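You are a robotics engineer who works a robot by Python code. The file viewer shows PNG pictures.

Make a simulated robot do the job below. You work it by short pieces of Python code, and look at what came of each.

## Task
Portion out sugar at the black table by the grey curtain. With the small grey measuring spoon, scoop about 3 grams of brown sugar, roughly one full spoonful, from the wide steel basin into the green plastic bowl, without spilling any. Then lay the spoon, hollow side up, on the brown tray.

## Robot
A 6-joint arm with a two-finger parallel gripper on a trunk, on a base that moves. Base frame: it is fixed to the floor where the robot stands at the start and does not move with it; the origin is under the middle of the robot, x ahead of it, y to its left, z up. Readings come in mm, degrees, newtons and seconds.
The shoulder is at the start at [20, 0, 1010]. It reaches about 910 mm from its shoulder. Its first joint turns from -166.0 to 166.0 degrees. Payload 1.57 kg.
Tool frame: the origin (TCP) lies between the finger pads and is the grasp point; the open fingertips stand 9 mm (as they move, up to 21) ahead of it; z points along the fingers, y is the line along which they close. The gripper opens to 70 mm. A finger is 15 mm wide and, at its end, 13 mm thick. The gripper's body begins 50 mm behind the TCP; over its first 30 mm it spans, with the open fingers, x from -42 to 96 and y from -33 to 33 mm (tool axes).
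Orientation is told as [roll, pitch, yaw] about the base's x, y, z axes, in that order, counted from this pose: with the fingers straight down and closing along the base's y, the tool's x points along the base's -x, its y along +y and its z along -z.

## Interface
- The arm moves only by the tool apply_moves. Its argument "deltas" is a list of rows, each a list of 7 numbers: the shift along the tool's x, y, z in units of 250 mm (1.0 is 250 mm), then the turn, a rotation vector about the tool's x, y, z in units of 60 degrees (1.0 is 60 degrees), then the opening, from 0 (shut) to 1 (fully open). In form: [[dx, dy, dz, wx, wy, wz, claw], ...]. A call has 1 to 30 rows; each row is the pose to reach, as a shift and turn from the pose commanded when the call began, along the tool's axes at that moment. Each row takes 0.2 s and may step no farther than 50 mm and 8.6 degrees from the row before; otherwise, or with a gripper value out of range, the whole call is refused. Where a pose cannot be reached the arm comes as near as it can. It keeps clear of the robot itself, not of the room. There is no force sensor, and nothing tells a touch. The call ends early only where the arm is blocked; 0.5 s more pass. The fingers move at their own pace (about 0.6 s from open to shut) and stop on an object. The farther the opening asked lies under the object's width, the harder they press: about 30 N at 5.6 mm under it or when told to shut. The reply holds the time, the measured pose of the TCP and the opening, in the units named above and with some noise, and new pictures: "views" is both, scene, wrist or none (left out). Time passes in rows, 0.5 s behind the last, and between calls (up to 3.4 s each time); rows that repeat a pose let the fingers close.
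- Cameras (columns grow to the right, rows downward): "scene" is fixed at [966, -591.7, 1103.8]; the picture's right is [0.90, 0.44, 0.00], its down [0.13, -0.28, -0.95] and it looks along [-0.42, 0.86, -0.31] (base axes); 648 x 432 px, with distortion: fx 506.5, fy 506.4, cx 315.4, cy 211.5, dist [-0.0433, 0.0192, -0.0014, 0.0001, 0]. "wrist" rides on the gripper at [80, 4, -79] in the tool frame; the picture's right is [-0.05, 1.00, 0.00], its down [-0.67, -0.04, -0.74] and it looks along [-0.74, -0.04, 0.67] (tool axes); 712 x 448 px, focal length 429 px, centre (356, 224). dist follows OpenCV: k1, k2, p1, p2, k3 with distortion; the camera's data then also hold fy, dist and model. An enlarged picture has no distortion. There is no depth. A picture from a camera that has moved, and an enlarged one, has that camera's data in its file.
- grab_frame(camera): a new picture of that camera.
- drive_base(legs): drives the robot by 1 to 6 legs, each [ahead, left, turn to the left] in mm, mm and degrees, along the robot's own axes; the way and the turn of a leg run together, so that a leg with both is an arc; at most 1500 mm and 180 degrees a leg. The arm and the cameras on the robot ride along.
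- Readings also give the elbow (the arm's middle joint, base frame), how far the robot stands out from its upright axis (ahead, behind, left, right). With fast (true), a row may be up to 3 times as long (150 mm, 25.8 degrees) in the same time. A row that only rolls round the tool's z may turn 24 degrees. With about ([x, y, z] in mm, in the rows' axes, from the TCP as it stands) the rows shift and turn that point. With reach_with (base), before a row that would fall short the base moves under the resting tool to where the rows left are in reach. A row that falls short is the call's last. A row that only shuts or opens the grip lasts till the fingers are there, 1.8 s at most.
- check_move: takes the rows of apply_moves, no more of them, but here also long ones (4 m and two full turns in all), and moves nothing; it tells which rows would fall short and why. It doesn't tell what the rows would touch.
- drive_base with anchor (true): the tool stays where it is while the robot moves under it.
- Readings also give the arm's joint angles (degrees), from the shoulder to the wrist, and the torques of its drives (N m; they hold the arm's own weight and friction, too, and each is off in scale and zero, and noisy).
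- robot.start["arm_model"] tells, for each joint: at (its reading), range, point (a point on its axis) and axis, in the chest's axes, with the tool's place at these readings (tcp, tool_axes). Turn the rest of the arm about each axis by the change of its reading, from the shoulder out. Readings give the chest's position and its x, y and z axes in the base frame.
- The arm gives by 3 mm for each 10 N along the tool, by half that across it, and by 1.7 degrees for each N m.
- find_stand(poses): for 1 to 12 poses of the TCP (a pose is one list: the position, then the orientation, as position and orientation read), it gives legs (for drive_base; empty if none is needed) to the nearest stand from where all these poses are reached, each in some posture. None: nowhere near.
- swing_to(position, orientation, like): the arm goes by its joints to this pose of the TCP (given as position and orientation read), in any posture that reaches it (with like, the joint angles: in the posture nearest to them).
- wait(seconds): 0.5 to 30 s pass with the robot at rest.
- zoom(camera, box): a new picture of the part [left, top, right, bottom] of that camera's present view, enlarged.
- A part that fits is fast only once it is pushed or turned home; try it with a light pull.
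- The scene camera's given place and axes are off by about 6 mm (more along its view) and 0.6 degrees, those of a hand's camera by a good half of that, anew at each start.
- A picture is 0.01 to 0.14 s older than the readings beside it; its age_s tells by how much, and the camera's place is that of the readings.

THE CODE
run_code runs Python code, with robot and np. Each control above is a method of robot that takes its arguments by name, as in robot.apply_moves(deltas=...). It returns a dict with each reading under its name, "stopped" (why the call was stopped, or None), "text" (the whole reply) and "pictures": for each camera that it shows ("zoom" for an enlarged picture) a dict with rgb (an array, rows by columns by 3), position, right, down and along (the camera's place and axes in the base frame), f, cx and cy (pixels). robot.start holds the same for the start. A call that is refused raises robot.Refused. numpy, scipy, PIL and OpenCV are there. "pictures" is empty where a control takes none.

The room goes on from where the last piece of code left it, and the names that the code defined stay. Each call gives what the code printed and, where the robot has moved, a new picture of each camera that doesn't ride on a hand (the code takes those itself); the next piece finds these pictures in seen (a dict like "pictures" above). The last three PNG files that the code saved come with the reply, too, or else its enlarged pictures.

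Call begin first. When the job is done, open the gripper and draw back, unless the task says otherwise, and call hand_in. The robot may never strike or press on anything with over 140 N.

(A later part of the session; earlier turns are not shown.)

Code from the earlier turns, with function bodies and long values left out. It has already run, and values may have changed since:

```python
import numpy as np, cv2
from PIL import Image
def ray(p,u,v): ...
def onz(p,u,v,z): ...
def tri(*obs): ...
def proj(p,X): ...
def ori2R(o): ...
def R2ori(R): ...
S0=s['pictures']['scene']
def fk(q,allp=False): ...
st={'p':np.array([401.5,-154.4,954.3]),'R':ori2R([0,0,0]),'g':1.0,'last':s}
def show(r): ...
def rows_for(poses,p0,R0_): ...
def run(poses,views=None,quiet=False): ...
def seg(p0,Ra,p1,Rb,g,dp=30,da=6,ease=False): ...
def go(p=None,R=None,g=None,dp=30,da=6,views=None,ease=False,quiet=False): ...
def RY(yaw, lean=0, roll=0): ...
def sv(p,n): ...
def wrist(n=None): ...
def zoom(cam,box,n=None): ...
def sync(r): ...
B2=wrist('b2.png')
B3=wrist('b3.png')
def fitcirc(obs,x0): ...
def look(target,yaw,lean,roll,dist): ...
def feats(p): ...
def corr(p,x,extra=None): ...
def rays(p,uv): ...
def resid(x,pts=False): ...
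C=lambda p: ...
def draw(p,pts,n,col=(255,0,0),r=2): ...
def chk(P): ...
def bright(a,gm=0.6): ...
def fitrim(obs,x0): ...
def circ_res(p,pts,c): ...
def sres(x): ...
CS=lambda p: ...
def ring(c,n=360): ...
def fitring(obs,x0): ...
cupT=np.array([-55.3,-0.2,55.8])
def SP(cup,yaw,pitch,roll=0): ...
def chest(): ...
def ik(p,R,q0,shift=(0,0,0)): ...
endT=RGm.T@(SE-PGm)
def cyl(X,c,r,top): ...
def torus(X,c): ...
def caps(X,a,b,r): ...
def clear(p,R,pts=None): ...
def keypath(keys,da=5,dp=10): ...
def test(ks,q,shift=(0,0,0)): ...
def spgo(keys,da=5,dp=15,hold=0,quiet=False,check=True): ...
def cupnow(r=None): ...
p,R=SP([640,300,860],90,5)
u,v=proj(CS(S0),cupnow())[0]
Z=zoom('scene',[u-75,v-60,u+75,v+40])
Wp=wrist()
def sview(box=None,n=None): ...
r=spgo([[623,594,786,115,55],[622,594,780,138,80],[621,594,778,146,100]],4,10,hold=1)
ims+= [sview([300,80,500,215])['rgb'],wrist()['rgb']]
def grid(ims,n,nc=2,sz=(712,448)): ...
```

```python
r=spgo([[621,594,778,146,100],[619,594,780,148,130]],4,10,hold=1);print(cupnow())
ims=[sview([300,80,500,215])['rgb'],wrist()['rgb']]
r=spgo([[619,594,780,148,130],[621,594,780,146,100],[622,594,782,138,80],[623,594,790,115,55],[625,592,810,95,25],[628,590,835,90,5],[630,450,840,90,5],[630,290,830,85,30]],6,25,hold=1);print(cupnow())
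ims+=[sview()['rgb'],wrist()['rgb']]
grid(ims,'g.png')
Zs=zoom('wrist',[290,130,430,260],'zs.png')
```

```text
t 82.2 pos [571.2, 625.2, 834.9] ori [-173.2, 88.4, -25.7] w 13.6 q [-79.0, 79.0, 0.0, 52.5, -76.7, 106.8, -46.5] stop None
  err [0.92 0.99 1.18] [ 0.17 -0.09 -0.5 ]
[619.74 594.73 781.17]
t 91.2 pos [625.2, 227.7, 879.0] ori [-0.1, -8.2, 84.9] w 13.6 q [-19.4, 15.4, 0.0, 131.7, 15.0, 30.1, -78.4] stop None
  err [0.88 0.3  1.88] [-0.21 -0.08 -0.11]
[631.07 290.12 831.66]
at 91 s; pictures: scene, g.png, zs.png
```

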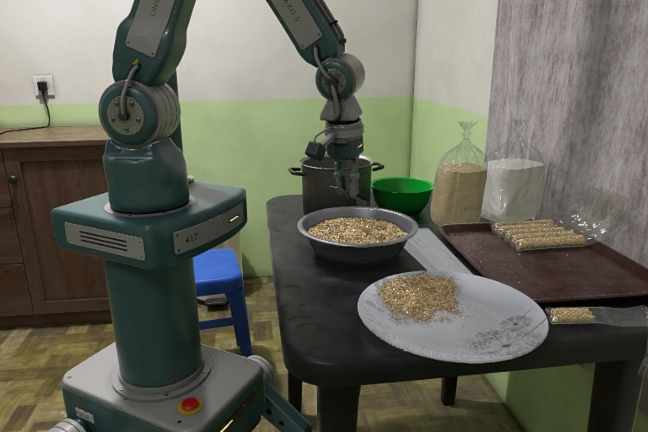

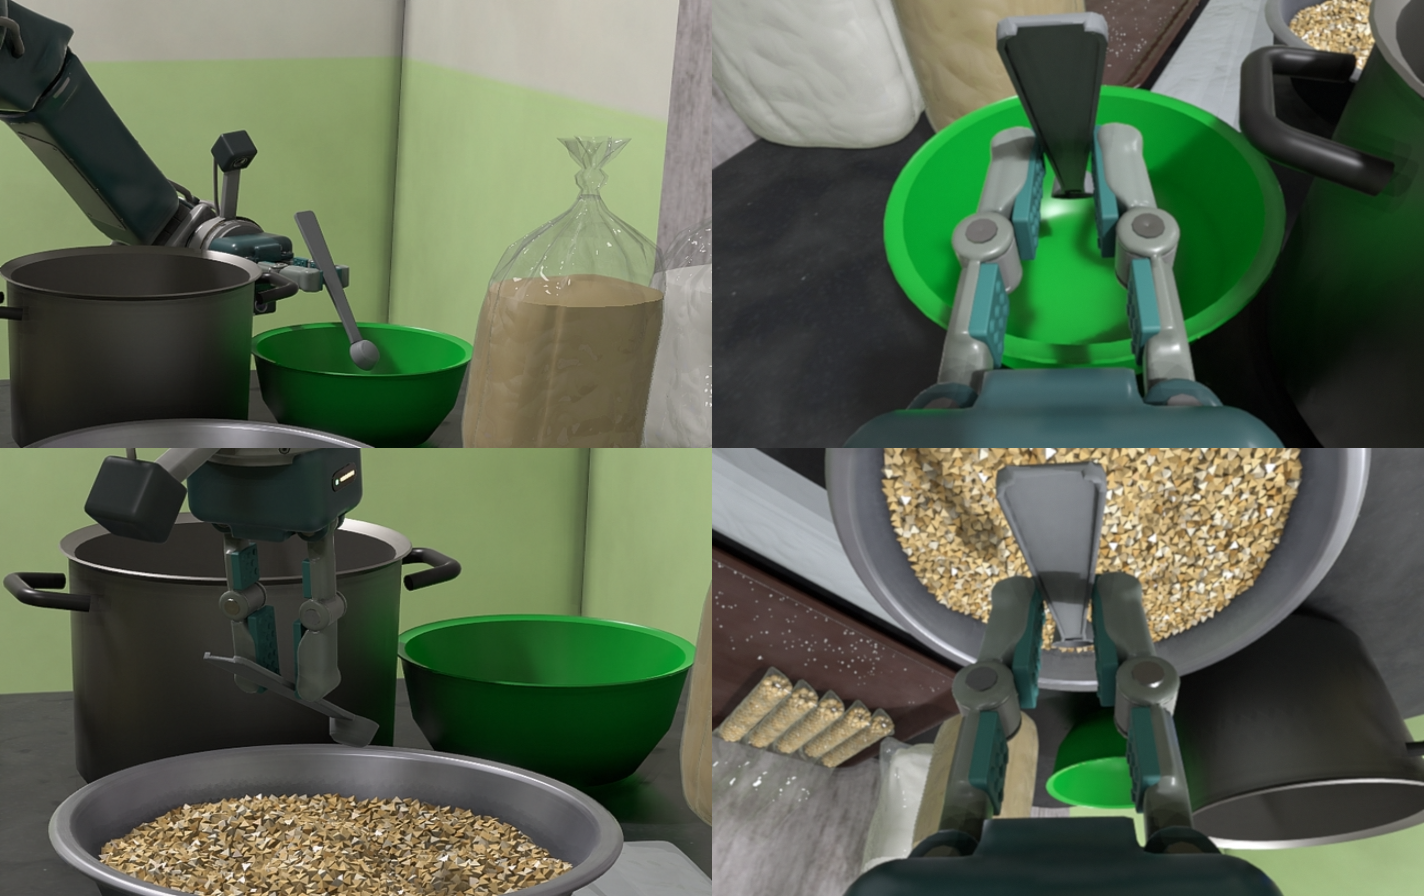

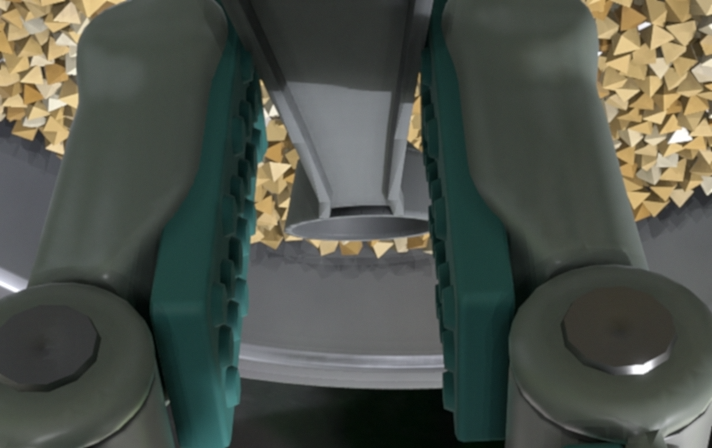

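```python
r=spgo([[630,290,830,85,30],[612,243,795,75,55]],5,12,hold=1);print(cupnow())
r=spgo([[612,243,795,75,55],[615,254,772,75,55],[618,266,757,75,52],[623,285,753,75,40]],2.5,3.5,hold=0);print(cupnow(),r['joint torques'])
ims=[sview()['rgb'],zoom('wrist',[270,120,450,240])['rgb']]
r=spgo([[623,285,753,75,40],[627,299,758,75,26],[628,304,775,75,13],[628,305,795,75,3],[628,305,806,75,0]],2,3,hold=1);print(cupnow())
r=robot.wait(seconds=1)
u,v=proj(CS(S0),cupnow())[0]
ims+=[zoom('scene',[u-54,v-36,u+54,v+36])['rgb'],zoom('wrist',[300,155,420,231])['rgb']]
grid(ims,'g.png')
```

```text
t 93.1 pos [602.2, 207.6, 865.2] ori [-0.3, 16.7, 74.8] w 13.6 q [-28.4, 20.1, 0.0, 128.8, -17.8, 43.9, -32.4] stop None
  err [-0.02  0.34  0.93] [-0.17 -0.25 -0.11]
[612.36 243.11 795.86]
t 97.5 pos [610.1, 231.9, 811.5] ori [-0.2, 1.7, 74.8] w 13.6 q [-25.7, 25.7, 0.0, 131.9, -3.4, 23.2, -46.2] stop None
  err [ 1.2  -1.26  1.18] [-0.15 -0.17 -0.19]
[624.54 283.54 754.09] [-0.16, -10.59, 0.53, -5.43, 0.12, -0.1, -0.17]
t 103.5 pos [608.4, 229.4, 816.4] ori [0.0, -38.4, 74.7] w 13.6 q [-6.7, 27.3, 0.0, 143.3, 99.8, 35.8, -165.1] stop None
  err [ 0.78 -0.31  1.02] [-0.   0.  -0.3]
[629.17 304.58 807.02]
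at 105 s; pictures: scene, g.png
```

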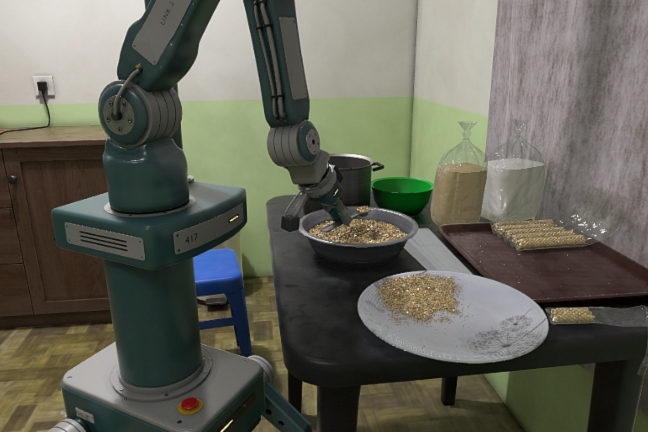

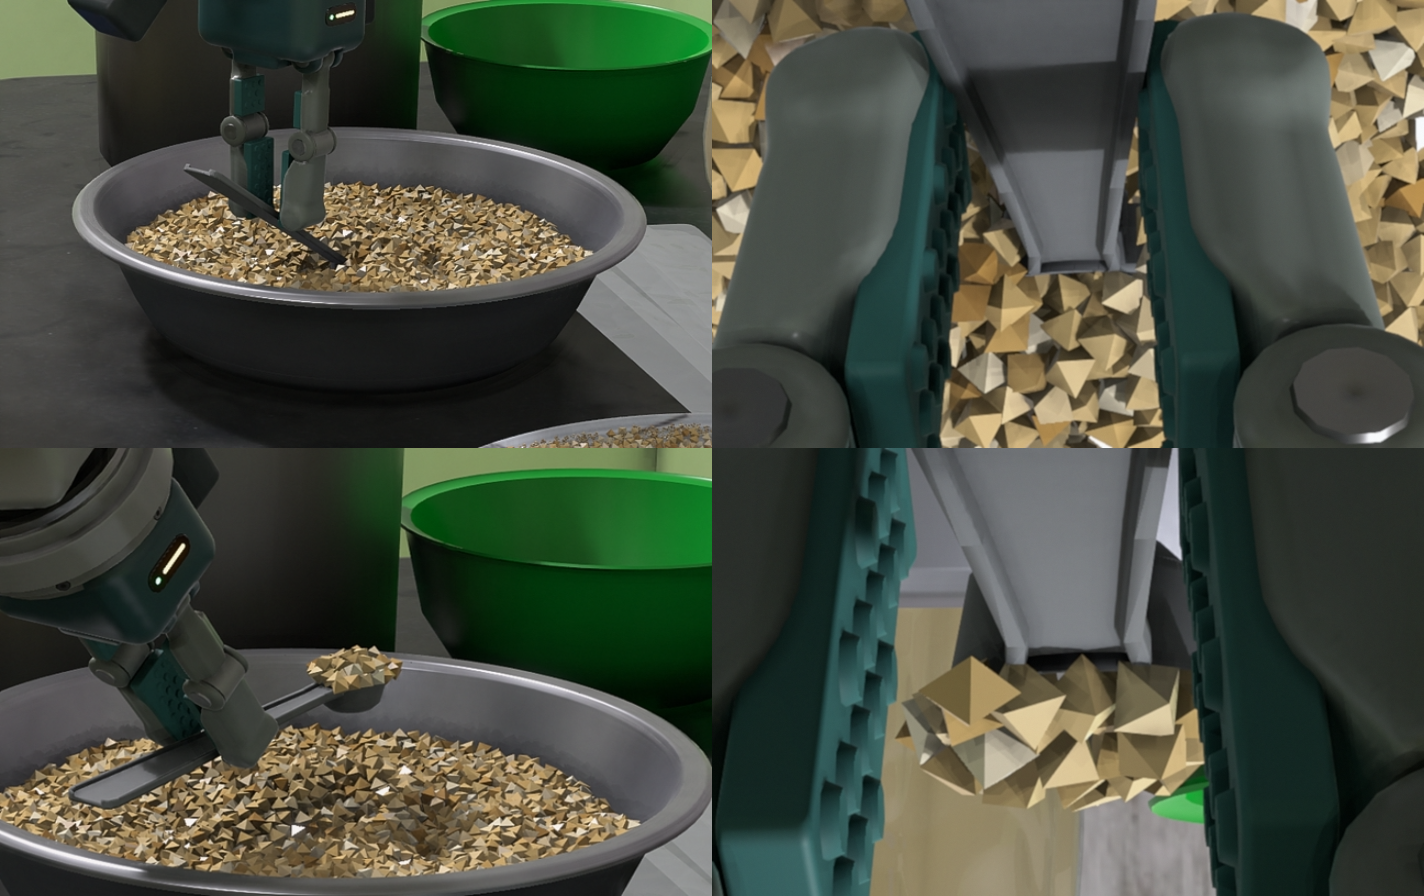

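```python
def heap():
    u,v=proj(CS(S0),cupnow())[0]
    return [zoom('scene',[u-30,v-20,u+30,v+20])['rgb'],zoom('wrist',[300,155,420,231])['rgb']]
ims=heap()
r=spgo([[628,305,806,75,0,0],[628,308,808,88,0,0],[628,308,808,88,3,0],[628,308,808,88,0,3],[628,308,808,88,-2,0],[628,308,808,88,0,-3],[628,308,808,88,0,0],[628,325,812,88,0,0]],1.5,4,hold=2);print(cupnow())
r=robot.wait(seconds=1.5)
ims+=heap()
grid(ims,'g.png')
```

```text
t 110.5 pos [626.3, 246.4, 821.5] ori [-0.1, -38.6, 87.8] w 13.6 q [-7.9, 29.2, 0.0, 135.4, 80.5, 38.6, -155.3] stop None
  err [ 1.22 -0.66  0.12] [ 0.2  -0.09 -0.26]
[629.59 324.36 812.39]
at 112 s; pictures: scene, g.png
```

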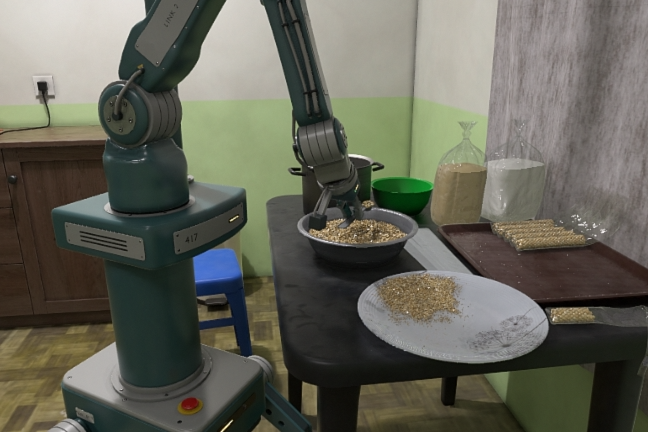

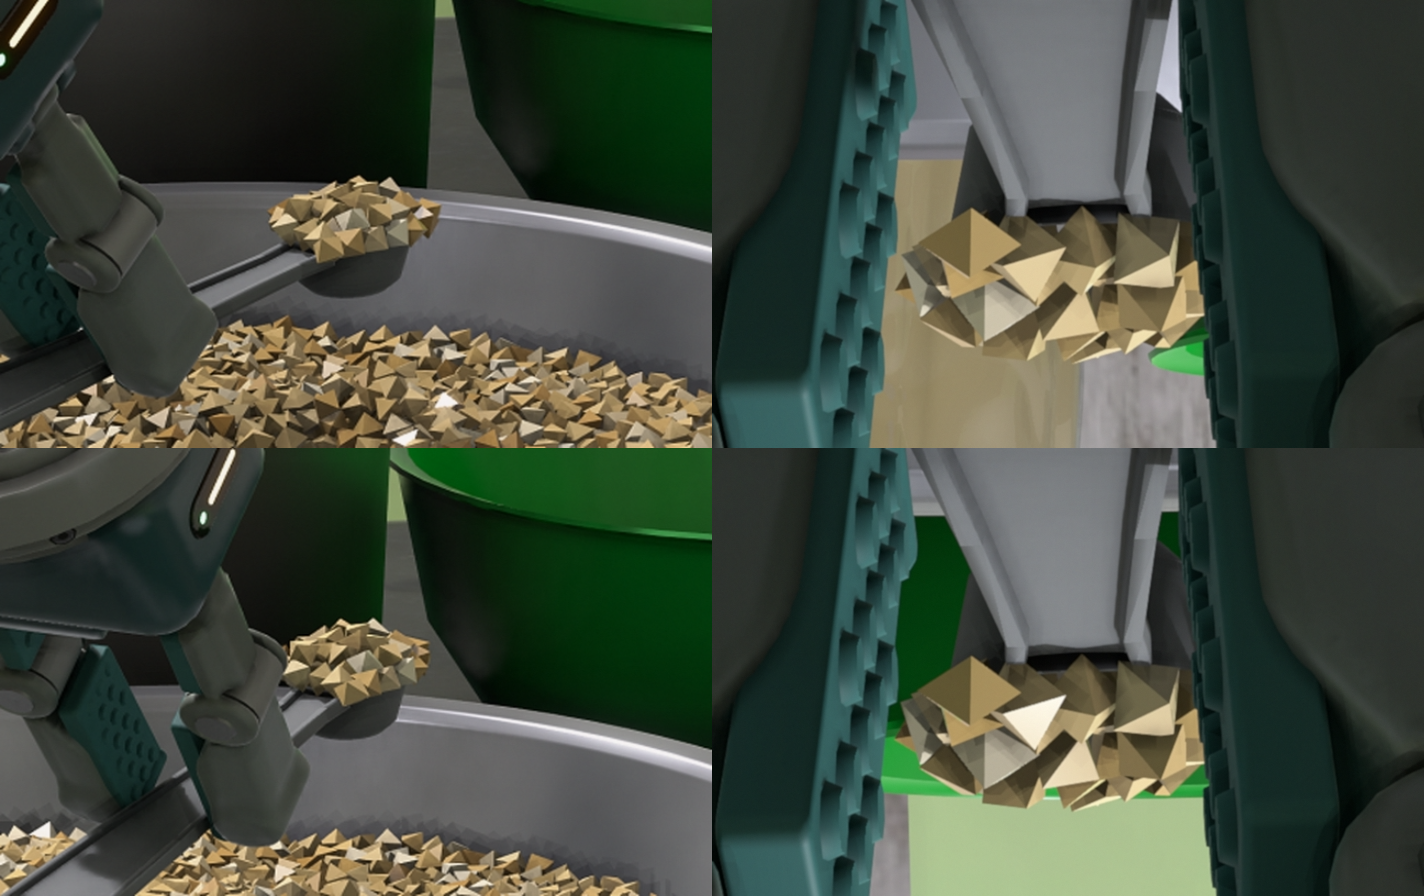

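```python
a=np.array([628,325,812,88,0.]);b=np.array([626,586,819,90,0.])
ts=(1-np.cos(np.pi*np.arange(1,30)/29))/2
ks=[a+(b-a)*t for t in ts]
for k in ks: k[2]=812+7*min(1,(k[1]-325)/50)
P=[(*SP(k[:3],*k[3:]),0) for k in ks];print(chk(P));print(min(clear(p,R) for p,R,g in P))
r=run(P);r=robot.wait(seconds=1);print(cupnow(r))
ims=heap()+[sview()['rgb'],wrist()['rgb']]
grid(ims,'g.png')
```

```text
every row is in reach
(11, 'spoon', 'green')
t 118.1 pos [625.9, 509.0, 829.0] ori [-0.1, -38.4, 90.0] w 13.6 q [-42.0, 37.5, 0.0, 112.9, 87.2, 27.5, -128.0] stop None
  err [0.1  1.   0.62] [ 0.   -0.08 -0.06]
[626.49 586.8  819.72]
at 119 s; pictures: scene, g.png
```

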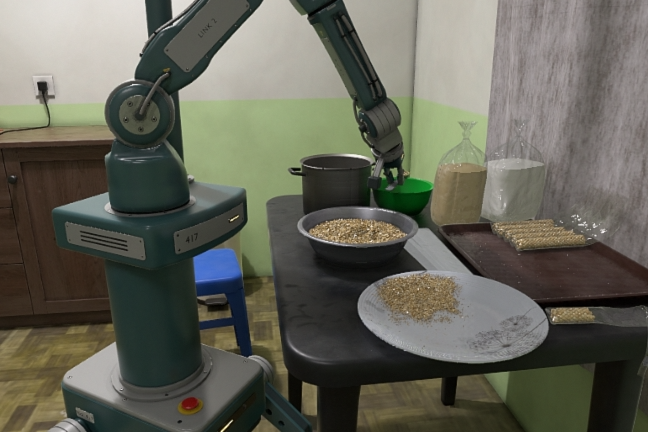

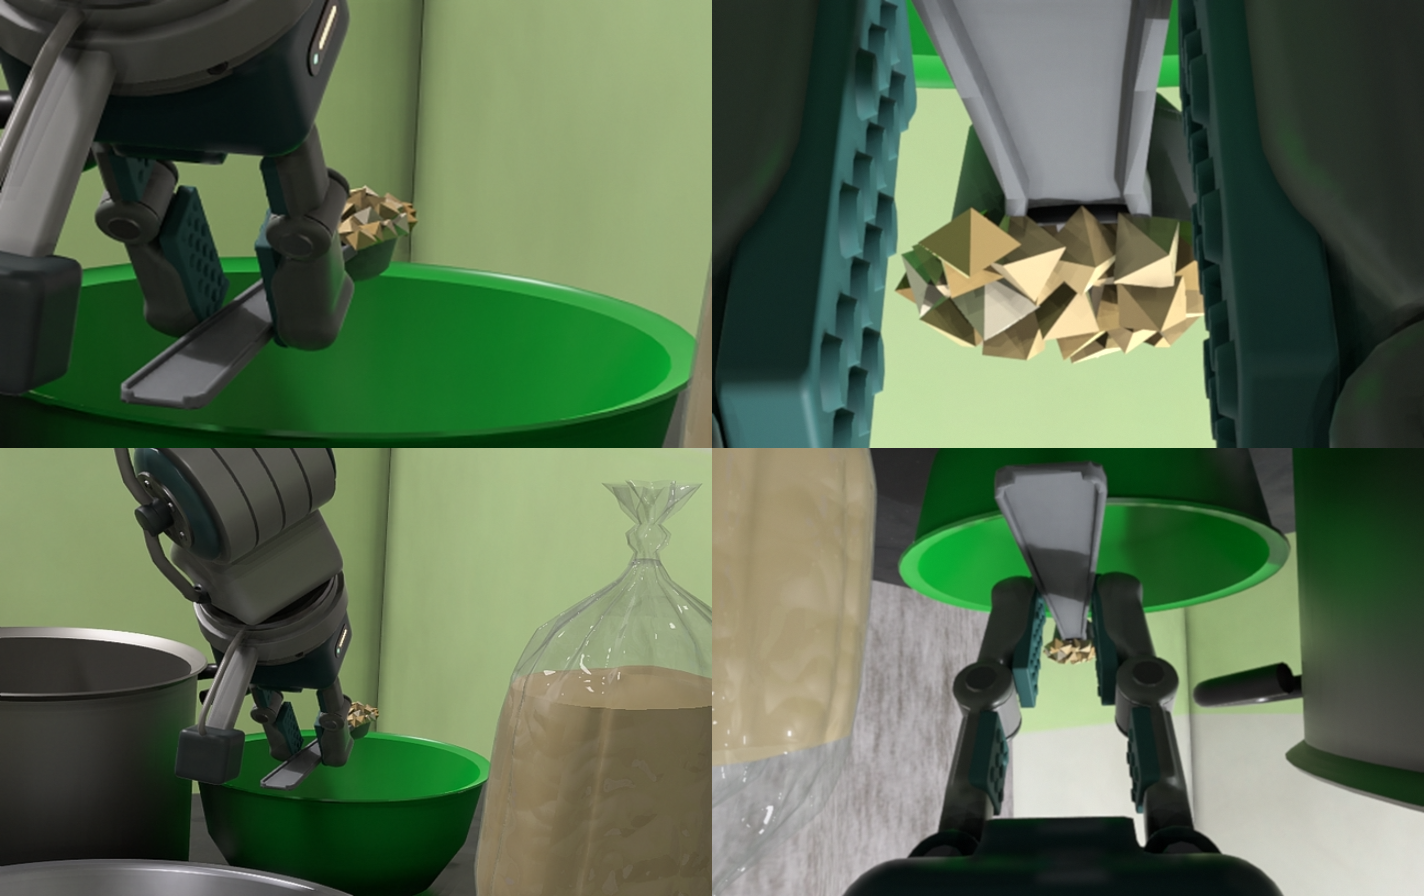

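```python
keys=[[626,586,819,90,0],[625,587,804,92,10],[625,588,790,96,22],[625,589,774,105,40],[624,590,770,118,60],[624,592,770,138,80],[622,593,774,146,100],[619,594,780,148,130]]
q=test(keypath(keys,12,80),st['last']['joint angles'])
mc=min(clear(*SP(k[:3],*k[3:])) for k in keypath(keys,3,5));print(mc)
if mc[0]>=8:
    r=spgo(keys[:5],2.2,4,hold=1);print(cupnow())
    ims=[sview()['rgb'],zoom('wrist',[230,110,490,274])['rgb']]
    r=spgo(keys[4:],3,4,hold=2);print(cupnow())
    r=robot.wait(seconds=1)
    ims+=[sview()['rgb'],zoom('wrist',[200,130,520,331])['rgb']]
    grid(ims,'g.png')
```

```text
[625 587 804  92  10] [-44  38   0 108  57  25 -99] 0.0 (8, 'spoon', 'green')
[625 588 797  94  16] [-46  39   0 104  39  27 -82] 0.0 (9, 'spoon', 'green')
[625 588 790  96  22] [-47  40   0  99  24  31 -69] 0.0 (10, 'spoon', 'green')
[625 588 782 100  31] [-50  43   0  92   9  40 -58] 0.0 (14, 'spoon', 'green')
[625 589 774 105  40] [-52  46   0  85  -2  49 -52] 0.0 (14, 'body', 'bag')
[624 590 772 112  50] [-56  50   0  77 -11  60 -50] 0.0 (18, 'fing', 'bag')
[624 590 770 118  60] [-59  54   0  70 -20  68 -49] 0.0 (18, 'spoon', 'bag')
[624 591 770 125  67] [-62  56   0  67 -26  72 -51] 0.0 (19, 'spoon', 'bag')
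[624 591 770 131  73] [-65  57   0  66 -33  74 -53] 0.0 (25, 'spoon', 'bag')
[624 592 770 138  80] [-67  58   0  67 -40  75 -53] 0.0 (31, 'fing', 'poth')
[623 592 772 142  90] [-71  61   0  65 -49  80 -51] 0.0 (25, 'fing', 'poth')
[622 593 774 146 100] [-74  64   0  65 -57  85 -48] 0.0 (20, 'fing', 'poth')
[621 593 776 147 110] [-76  68   0  61 -64  92 -46] 0.0 (17, 'fing', 'poth')
[620 594 778 147 120] [-78  74   0  57 -70 100 -46] 0.0 (20, 'fing', 'poth')
[619 594 780 148 130] [-79  79   0  52 -77 107 -47] 0.0 (23, 'fing', 'poth')
(8, 'spoon', 'green')
t 126.3 pos [639.7, 560.3, 843.2] ori [-0.1, 21.5, 117.9] w 13.6 q [-59.2, 53.4, 0.0, 71.1, -19.7, 68.0, -49.3] stop None
  err [ 1.38 -2.34  0.96] [ 0.13 -0.04 -0.06]
[625.46 587.84 771.02]
t 133.0 pos [572.2, 624.0, 834.5] ori [-175.9, 88.3, -28.1] w 13.6 q [-78.9, 79.0, 0.0, 52.6, -76.8, 106.6, -46.5] stop None
  err [ 1.92 -0.21  0.78] [ 0.05 -0.15 -0.2 ]
[620.95 593.67 780.88]
at 134 s; pictures: scene, g.png
```

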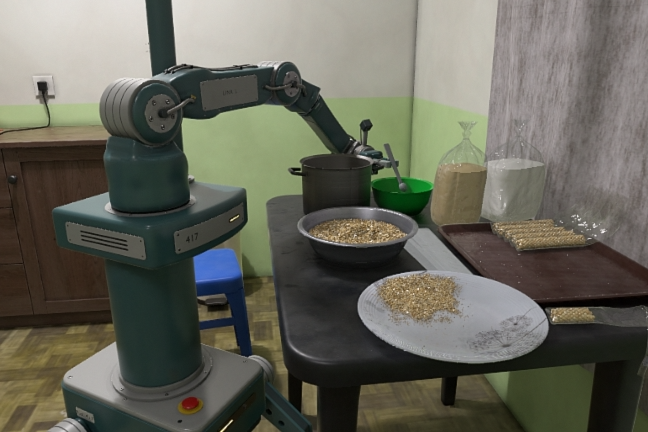

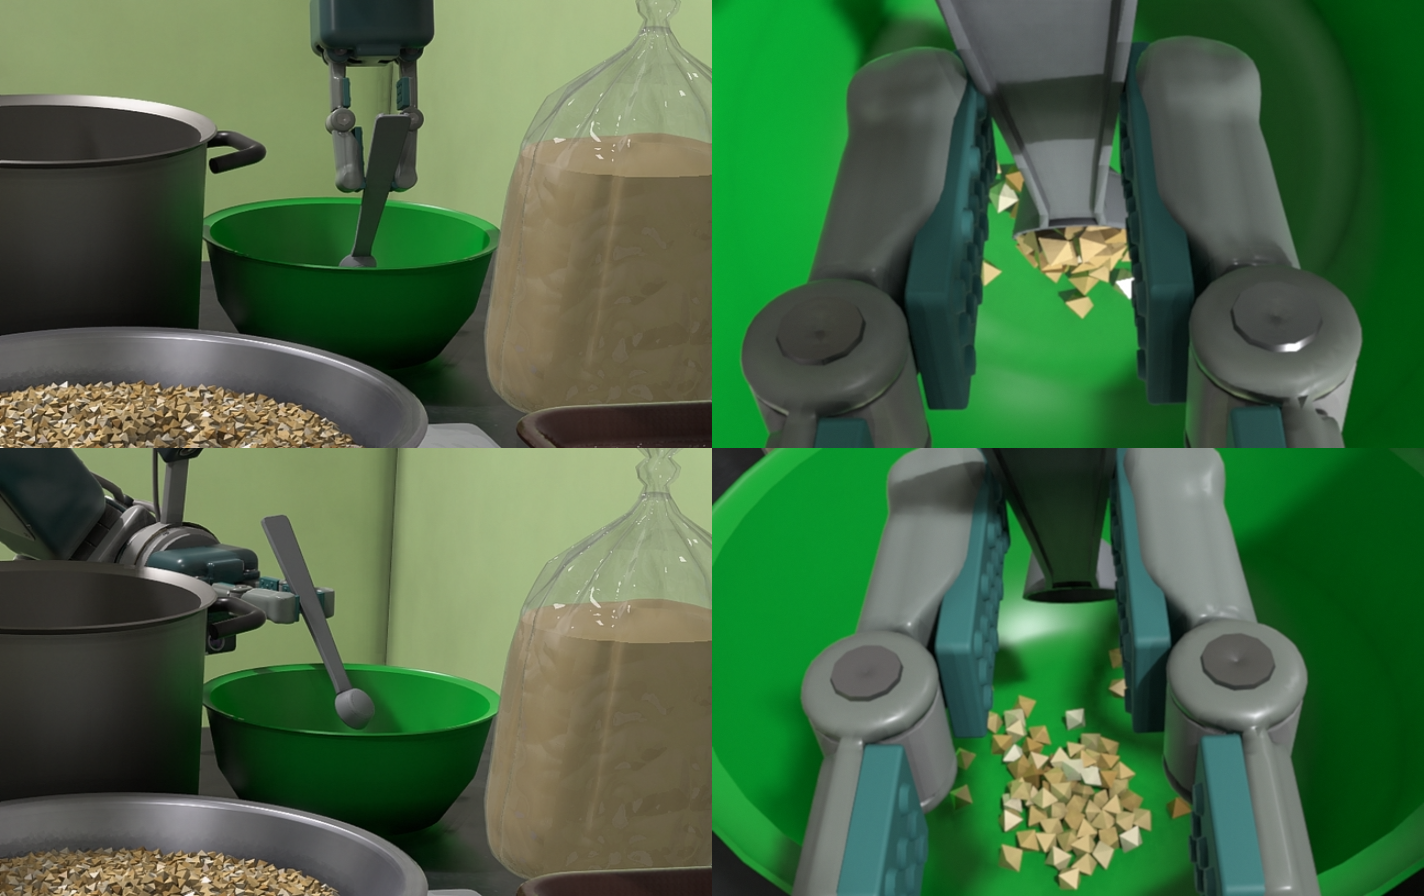

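```python
r=spgo([[619,594,780,148,130],[621,594,785,146,100],[622,594,800,138,80],[625,575,860,110,65]],5,12,hold=1);print(cupnow())
V1=wrist()
r=spgo([[625,575,860,110,65],[630,520,850,100,62]],5,12,hold=2);print(cupnow())
V2=wrist()
u,v=proj(C(V2),[619,590,726])[0];print(u,v)
V2z=zoom('wrist',[u-80,v-50,u+80,v+50])
grid([V1['rgb'],V2['rgb'],V2z['rgb']],'g.png')
```

```text
t 138.2 pos [634.4, 551.5, 937.4] ori [0.0, 26.6, 110.0] w 13.6 q [-59.7, 48.0, 0.0, 66.5, -20.3, 83.4, -44.9] stop None
  err [ 1.22 -0.45  2.75] [0. 0. 0.]
[626.22 574.55 862.75]
t 140.0 pos [635.1, 492.2, 922.9] ori [0.0, 23.4, 99.8] w 13.6 q [-55.0, 41.1, 0.0, 80.8, -16.8, 75.7, -38.2] stop None
  err [ 0.38  0.14 -0.37] [ 0.2   0.03 -0.2 ]
[630.43 520.41 849.73]
367.041465409045 225.96324333193516
at 140 s; pictures: scene, g.png
```

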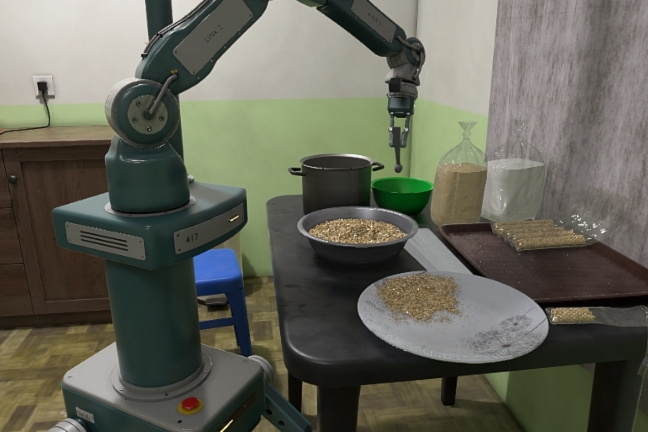

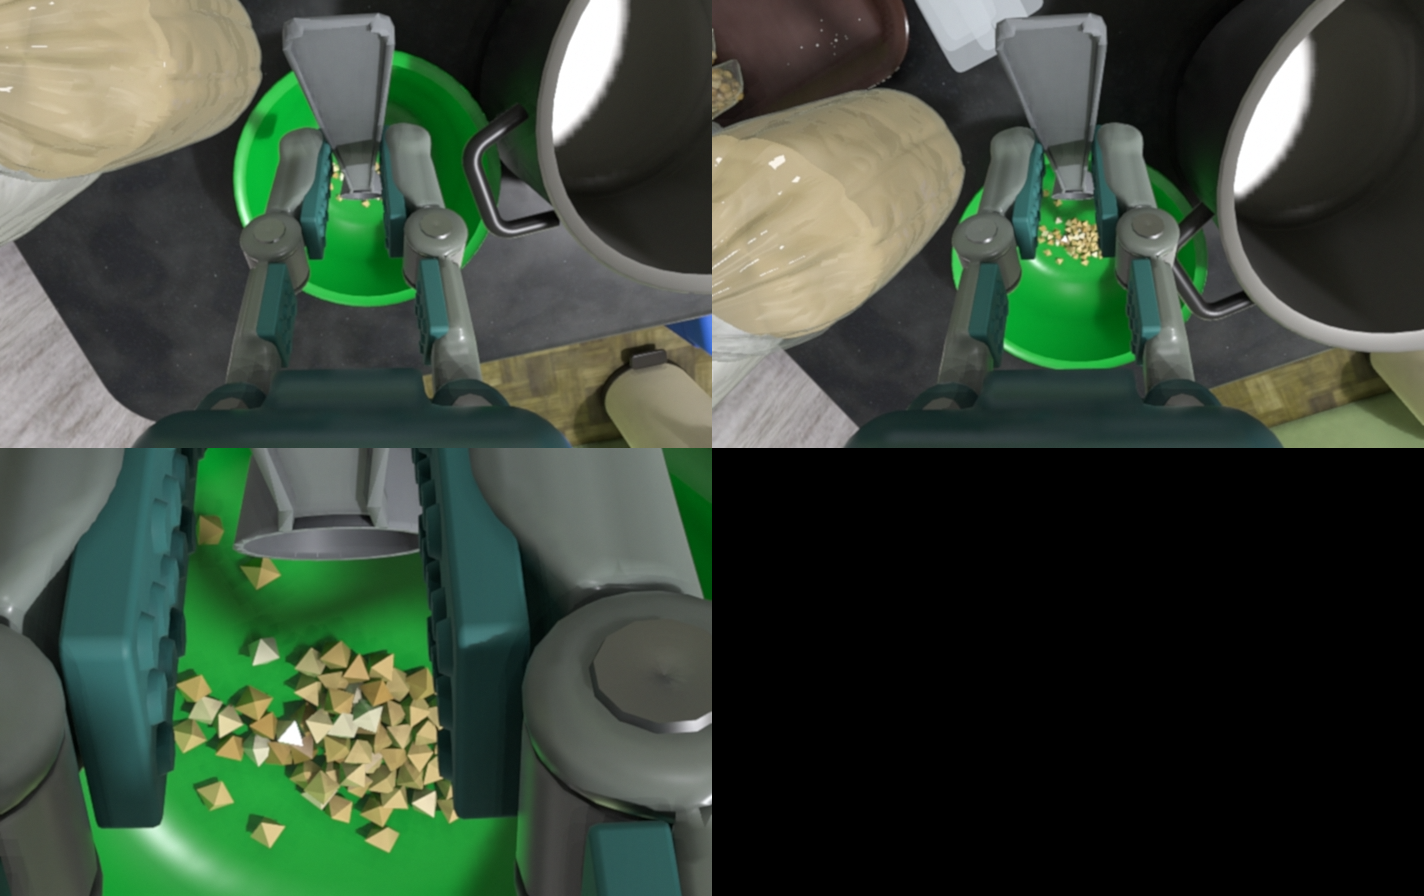

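```python
r=spgo([[630,520,850,100,62],[625,510,850,95,50],[622,525,830,95,42]],5,10,hold=2);print(cupnow(),clear(st['p'],st['R']))
r=robot.wait(seconds=0.5)
V3=wrist();u,v=proj(C(V3),[617,592,726])[0];print(u,v)
r=spgo([[622,525,830,95,42],[622,520,850,95,60],[620,550,850,95,88]],5,10,hold=2);print(cupnow(),clear(st['p'],st['R']))
r=robot.wait(seconds=0.5)
V4=wrist();u,v=proj(C(V4),[617,592,726])[0];print(u,v)
V4z=zoom('wrist',[u-80,v-50,u+80,v+50],'v4z.png')
grid([V3['rgb'],V4['rgb']],'g.png')
```

```text
t 142.0 pos [627.9, 472.5, 891.5] ori [-0.1, 3.8, 94.7] w 13.6 q [-49.8, 33.9, 0.0, 97.1, -3.6, 51.4, -42.8] stop None
  err [ 1.59 -0.99  2.34] [-0.19 -0.12 -0.29]
[623.98 523.83 832.16] (30, 'fing', 'pot')
367.66968148599193 174.56869580430575
t 145.1 pos [619.0, 555.0, 930.3] ori [0.0, 49.8, 94.6] w 13.6 q [-62.4, 65.3, 0.0, 41.9, -26.8, 114.8, -34.4] stop None
  err [-0.22 -1.61  2.02] [-0.2  -0.02 -0.4 ]
[619.75 548.11 852.05] (30, 'spoon', 'poth')
369.2842757025723 271.6838529837139
at 146 s; pictures: scene, v4z.png, g.png
```

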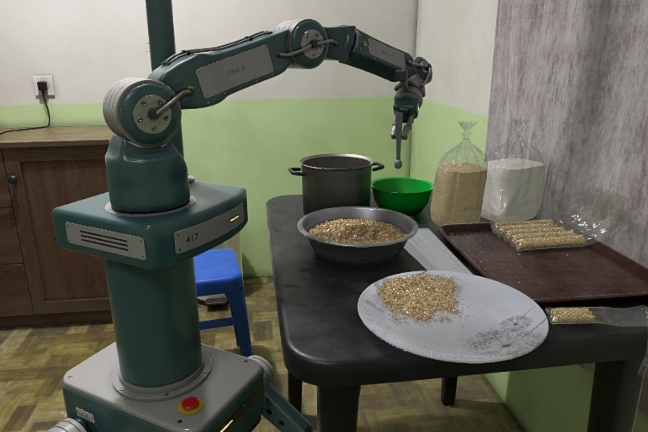

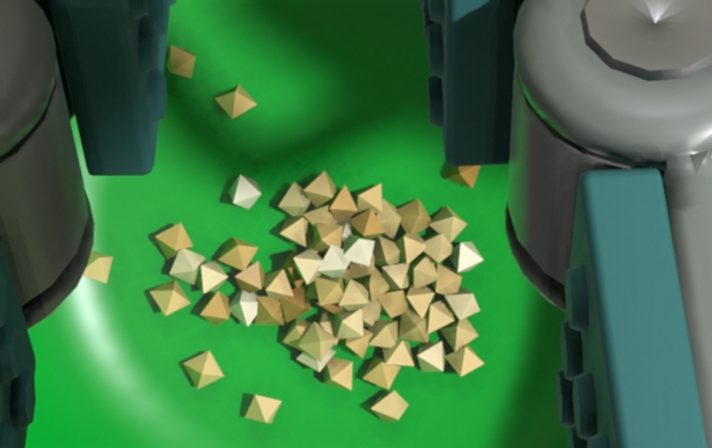

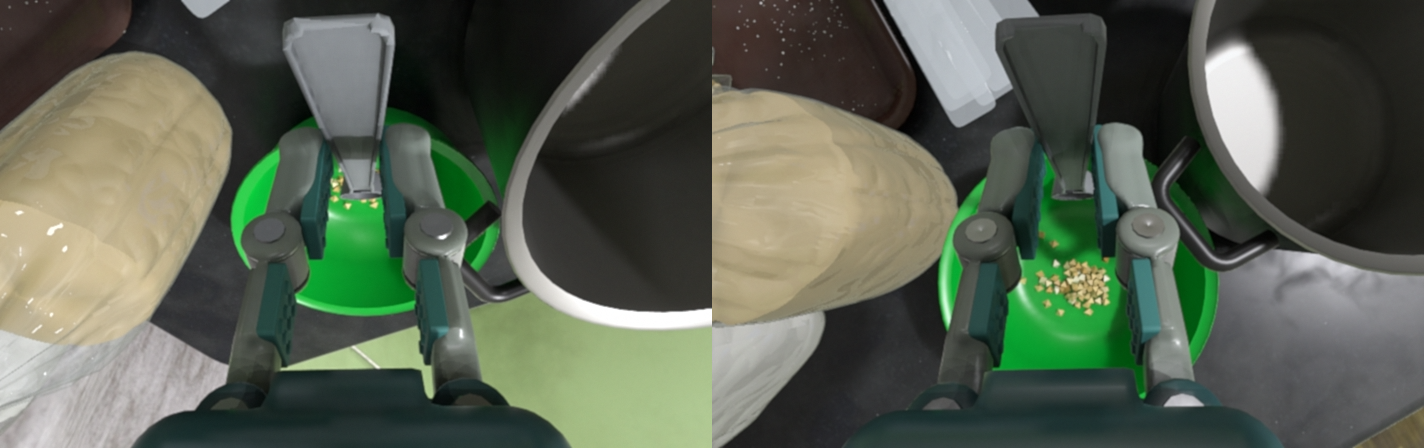

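```python
print(onz(C(V4z),380,280,727),V4z['f'],V4z['position'])
keys=[[620,550,850,95,88],[628,570,850,130,85],[635,580,790,142,95],[640,578,782,146,105]]
print(min(clear(*SP(k[:3],*k[3:])) for k in keypath(keys,3,5)))
r=spgo(keys,5,10,hold=2);r=robot.wait(seconds=0.5)
Gc=onz(C(V4z),350,280,727)
V5=wrist();u,v=proj(C(V5),Gc)[0];print(u,v)
V5z=zoom('wrist',[u-70,v-50,u+70,v+50],'v5z.png')
r=spgo([keys[-1],[632,582,780,148,122]],5,10,hold=2);r=robot.wait(seconds=0.5)
V6=wrist();u,v=proj(C(V6),Gc)[0];print(u,v)
V6z=zoom('wrist',[u-70,v-50,u+70,v+50],'v6z.png')
```

```text
[612.85 600.3  727.  ] 1909.9 [ 615.   564.4 1042.8]
(20, 'body', 'poth')
t 153.9 pos [615.7, 595.3, 856.4] ori [-0.8, 66.7, 145.3] w 13.6 q [-73.0, 63.3, 0.0, 67.3, -61.8, 86.7, -46.2] stop None
  err [0.06 1.11 1.49] [ 0.21 -0.26  0.03]
359.1119465070894 295.45676867861175
t 155.8 pos [591.5, 607.9, 842.1] ori [-0.5, 83.9, 147.2] w 13.6 q [-76.9, 72.3, 0.0, 61.2, -72.4, 99.2, -43.9] stop None
  err [ 1.4  -0.05  0.92] [-0.11 -0.28 -0.3 ]
351.75213783306134 302.7552879888535
at 156 s; pictures: scene, v5z.png, v6z.png
```

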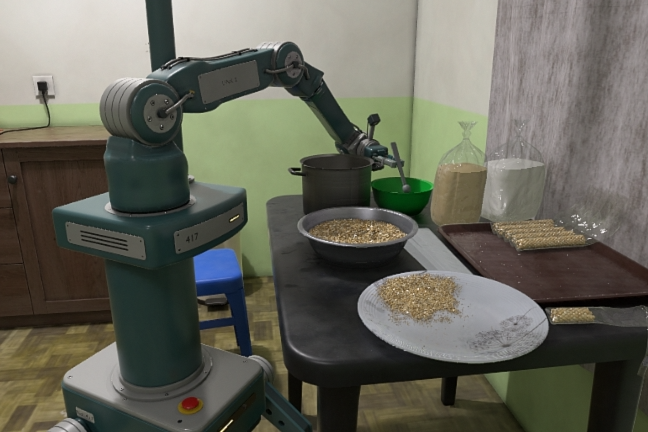

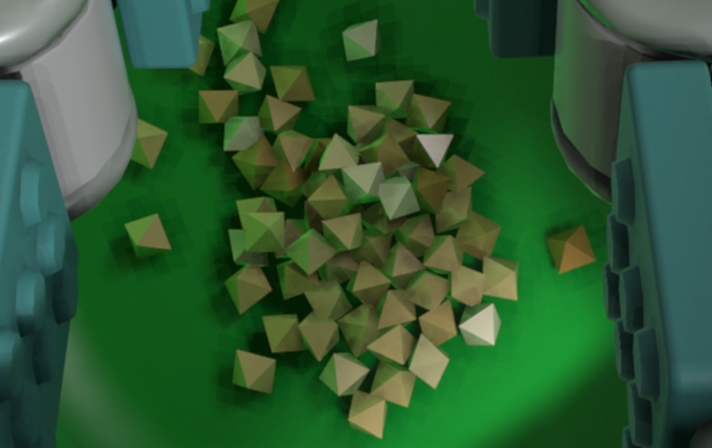

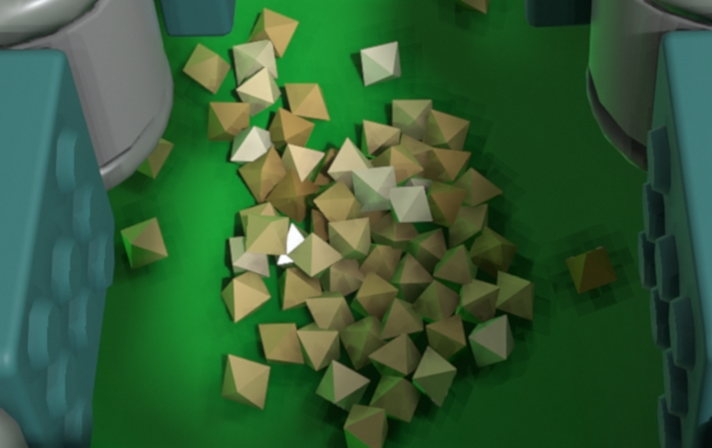

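```python
print(tri((C(V5z),254,371),(C(V6z),246,381),(C(V4z),389,405)),tri((C(V5z),572,249),(C(V6z),590,269),(C(V4z),462,174)),tri((C(V5z),361,39),(C(V6z),381,63),(C(V4z),245,191)))
zf=tri((C(V5z),254,371),(C(V6z),246,381),(C(V4z),389,405))[0][2]
pts=np.array([onz(C(V5z),u,v,zf) for u,v in [(367,413),(394,384),(344,373),(429,361),(391,346),(437,323),(479,325),(396,309),(428,290),(467,286),(500,278),(443,255),(403,265),(360,329),(318,336),(283,332),(239,42),(245,72),(394,97),(430,112),(366,124)]])
D=np.linalg.norm(pts[:,None]-pts[None],axis=2)+np.eye(len(pts))*99
print(np.sort(D[np.triu_indices(len(pts),1)])[:25])
```

```text
(array([610.49, 620.41, 724.8 ]), [0.6, 0.5, 0.4]) (array([600.22, 581.67, 725.93]), [0.7, 0.6, 0.8]) (array([635.94, 586.8 , 725.51]), [0.8, 0.6, 0.4])
[3.96 4.03 4.07 4.19 4.22 4.22 4.38 4.41 4.45 4.54 4.56 4.61 4.66 4.69
 4.79 4.82 4.84 4.84 4.9  4.93 4.97 4.99 5.08 5.15 5.29]
at 156 s; pictures: none, as the robot has not moved
```

```python
keys=[[632,582,780,148,122],[630,585,790,144,100],[628,585,830,135,80],[628,560,865,110,60],[640,420,880,90,50],[760,300,880,80,50],[860,290,870,70,55]]
print(min(clear(*SP(k[:3],*k[3:])) for k in keypath(keys,3,5)))
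r=spgo(keys,6,20,hold=2);r=robot.wait(seconds=0.5)
T1=wrist()
r=spgo([keys[-1],[900,220,850,70,45]],6,20,hold=2);r=robot.wait(seconds=0.5)
T2=wrist()
grid([T1['rgb'],T2['rgb']],'g.png')
u,v=proj(CS(S0),cupnow())[0];zoom('scene',[u-30,v-20,u+30,v+20],'z.png')
for u,v in [(431,303),(400,345),(300,150),(240,30),(130,0),(0,140),(0,210),(85,340),(248,257),(322,345),(180,310)]: print((u,v),onz(C(B3),u,v,735))
```

```text
(13, 'fing', 'poth')
t 164.8 pos [846.6, 254.7, 940.6] ori [0.0, 16.4, 69.9] w 13.6 q [-21.1, 44.6, 0.0, 70.1, -12.6, 76.4, -44.8] stop None
  err [-0.54 -0.55  1.33] [ 0.19 -0.07 -0.1 ]
t 166.8 pos [883.7, 173.6, 912.5] ori [-0.2, 6.5, 69.9] w 13.6 q [-10.6, 44.9, 0.0, 73.1, -6.2, 65.1, -56.7] stop None
  err [ 0.48 -0.87  0.71] [ 0.03 -0.22 -0.08]
(431, 303) [742.8  467.16 735.  ]
(400, 345) [773.32 513.48 735.  ]
(300, 150) [857.37 314.85 735.  ]
(240, 30) [897.43 217.33 735.  ]
(130, 0) [982.09 191.54 735.  ]
(0, 140) [1120.88  295.34  735.  ]
(0, 210) [1140.66  358.66  735.  ]
(85, 340) [1094.48  498.91  735.  ]
(248, 257) [915.25 413.25 735.  ]
(322, 345) [851.85 511.37 735.  ]
(180, 310) [990.09 467.44 735.  ]
at 167 s; pictures: scene, g.png, z.png
```

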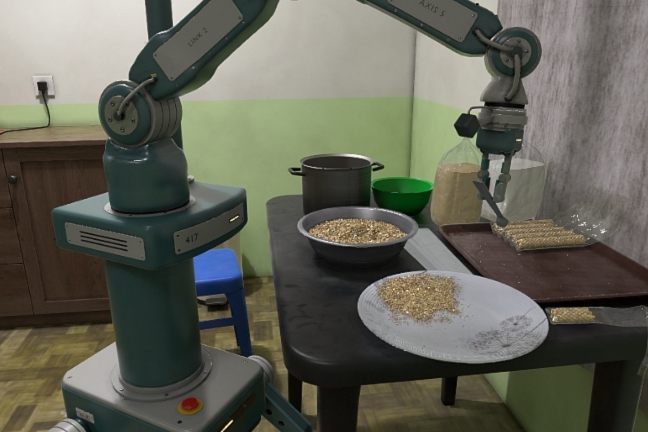

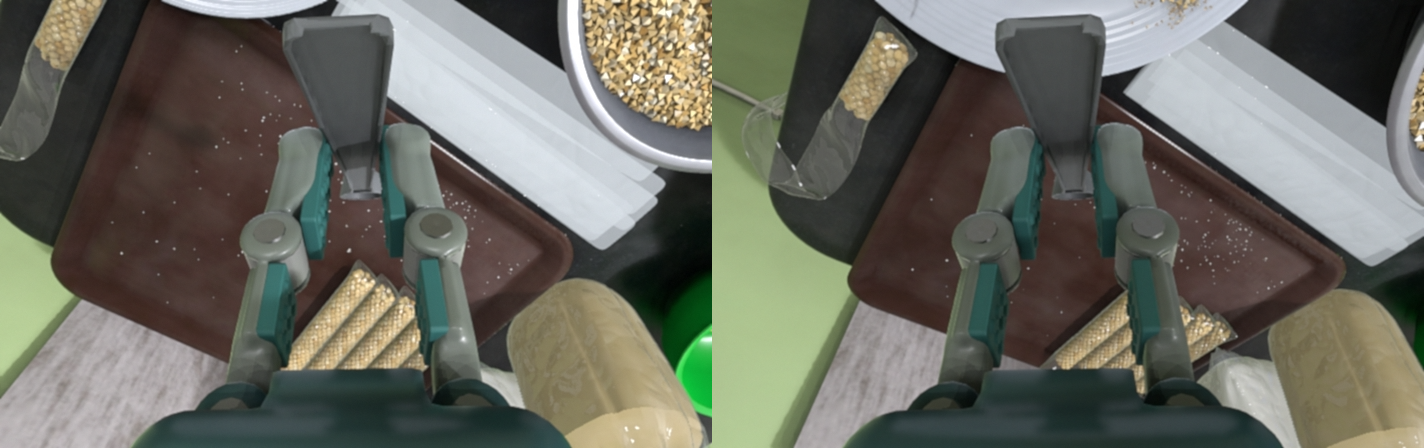

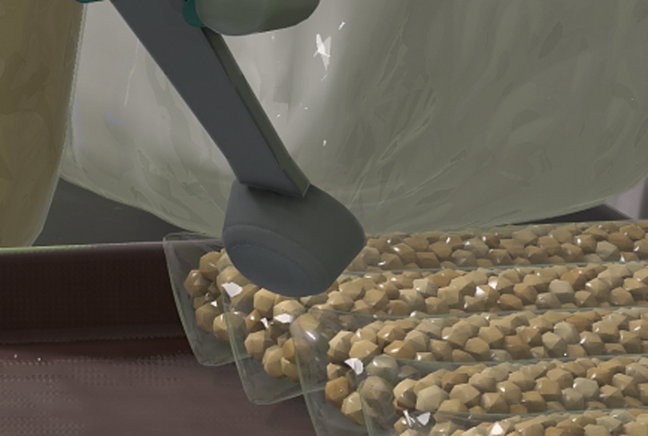

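```python
print(tri((C(T1),122,254),(C(T2),200,269),(C(B3),27,178)))
print(tri((C(T1),157,242),(C(T2),234,260),(C(B3),67,177)))
print(tri((C(T1),486,295),(C(T2),563,288),(C(B3),366,317)))
print('corner',tri((C(T1),572,255),(C(T2),633,270)),tri((C(T1),51,262),(C(T2),136,281)))
print('tube',tri((C(T1),358,259),(C(B3),248,257)))
for u,v in [(135,10),(51,262),(572,255),(450,150),(330,35),(160,5),(230,12),(290,340),(420,305)]: print((u,v),onz(C(T1),u,v,740))
for u,v in [(255,58),(300,72),(400,74),(200,35)]: print('plate',onz(C(T2),u,v,748))
for k in [[868,392,760,123,2],[880,385,745,118,2],[1020,360,745,45,2],[1000,345,745,33,2]]:
    test([np.array(k)],st['last']['joint angles'] if k[3]>90 else [-10,60,0,70,20,30,-40]);p,R=SP(k[:3],*k[3:]);print('   tcp',p,'end',p+R@endT,'cam',p+R@np.array([92,4,-80]))
```

```text
(array([1114.14,  331.65,  724.08]), [0.9, 0.4, 1.1])
(array([1075.16,  331.99,  725.74]), [1.0, 0.2, 0.9])
(array([809.04, 480.1 , 737.29]), [12.9, 10.1, 2.9])
corner (array([739.54, 477.67, 730.64]), [0.9, 0.9]) (array([1158.49,  306.85,  744.14]), [0.5, 0.5])
tube (array([918.19, 418.2 , 722.18]), [1.1, 1.1])
(135, 10) [967.5  174.72 740.  ]
(51, 262) [1162.39  308.18  740.  ]
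(572, 255) [742.89 469.69 740.  ]
(450, 150) [811.21 340.04 740.  ]
(330, 35) [860.14 235.21 740.  ]
(160, 5) [951.16 178.5  740.  ]
(230, 12) [912.65 198.86 740.  ]
(290, 340) [1011.41  471.5   740.  ]
(420, 305) [879.09 475.41 740.  ]
plate [949.7  173.79 748.  ]
plate [929.21 191.33 748.  ]
plate [874.44 215.4  748.  ]
plate [971.67 150.61 748.  ]
[868 392 760 123   2] [ -12   80    0   35   34   82 -121] 0.0 (24, 'spoon', 'table')
   tcp [910.11 326.79 772.1 ] end [935.24 286.55 754.74] cam [972.94 222.69 781.89]
[880 385 745 118   2] [ -11   79    0   37   36   78 -119] 0.0 (9, 'spoon', 'table')
   tcp [916.27 316.37 757.1 ] end [937.79 274.09 739.74] cam [969.79 207.19 766.89]
[1020  360  745   45    2] [-14  63   0  72  57  22 -81] 0.0 (9, 'spoon', 'table')
   tcp [964.97 305.25 757.1 ] end [930.84 272.31 739.74] cam [876.21 222.15 766.89]
[1000  345  745   33    2] [-16  58   0  84  73  11 -87] 0.0 (9, 'spoon', 'table')
   tcp [934.79 302.89 757.1 ] end [894.55 277.76 739.74] cam [830.69 240.06 766.89]
at 167 s; pictures: none, as the robot has not moved
```

```python
K=[1015,365,735.3,42,2.5]
p,R=SP(K[:3],*K[3:])
draw(C(T1),[K[:3],p+R@endT,p+R@np.array([92,4,-64]),p+R@np.array([0,25,17]),p+R@np.array([0,-25,17])],'t.png',(0,255,255),3)
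keys=[[900,220,850,70,45],[985,330,820,50,20],[1015,365,780,42,5],[1015,365,750,42,2.5]]
test(keypath(keys,15,40),st['last']['joint angles'])
r=spgo(keys,4,12,hold=2);r=robot.wait(seconds=0.5);print(cupnow(r))
u,v=proj(CS(S0),cupnow())[0]
grid([zoom('scene',[u-130,v-70,u+50,v+50])['rgb'],bright(wrist()['rgb'])],'g.png')
```

```text
[921 248 842  65  39] [-11  48   0  71   0  62 -54] 0.0 (125, 'spoon', 'table')
[942 275 835  60  32] [-11  50   0  70   5  57 -51] 0.0 (115, 'spoon', 'table')
[964 302 828  55  26] [-12  51   0  69  11  51 -49] 0.0 (106, 'spoon', 'table')
[985 330 820  50  20] [-14  53   0  69  16  44 -47] 0.0 (97, 'spoon', 'table')
[1000  348  800   46   12] [-14  55   0  72  25  33 -51] 0.0 (74, 'spoon', 'table')
[1015  365  780   42    5] [-15  58   0  74  41  22 -62] 0.0 (50, 'spoon', 'table')
[1015  365  750   42    2] [-15  61   0  75  56  19 -77] 0.0 (15, 'spoon', 'table')
t 172.2 pos [957.5, 311.8, 762.8] ori [0.1, -36.0, 41.5] w 13.6 q [-14.9, 60.9, 0.0, 75.3, 56.0, 18.8, -76.8] stop None
  err [ 0.24 -1.48  0.03] [ 0.13 -0.02 -0.44]
[1015.64  363.1   750.36]
at 173 s; pictures: scene, t.png, g.png
```

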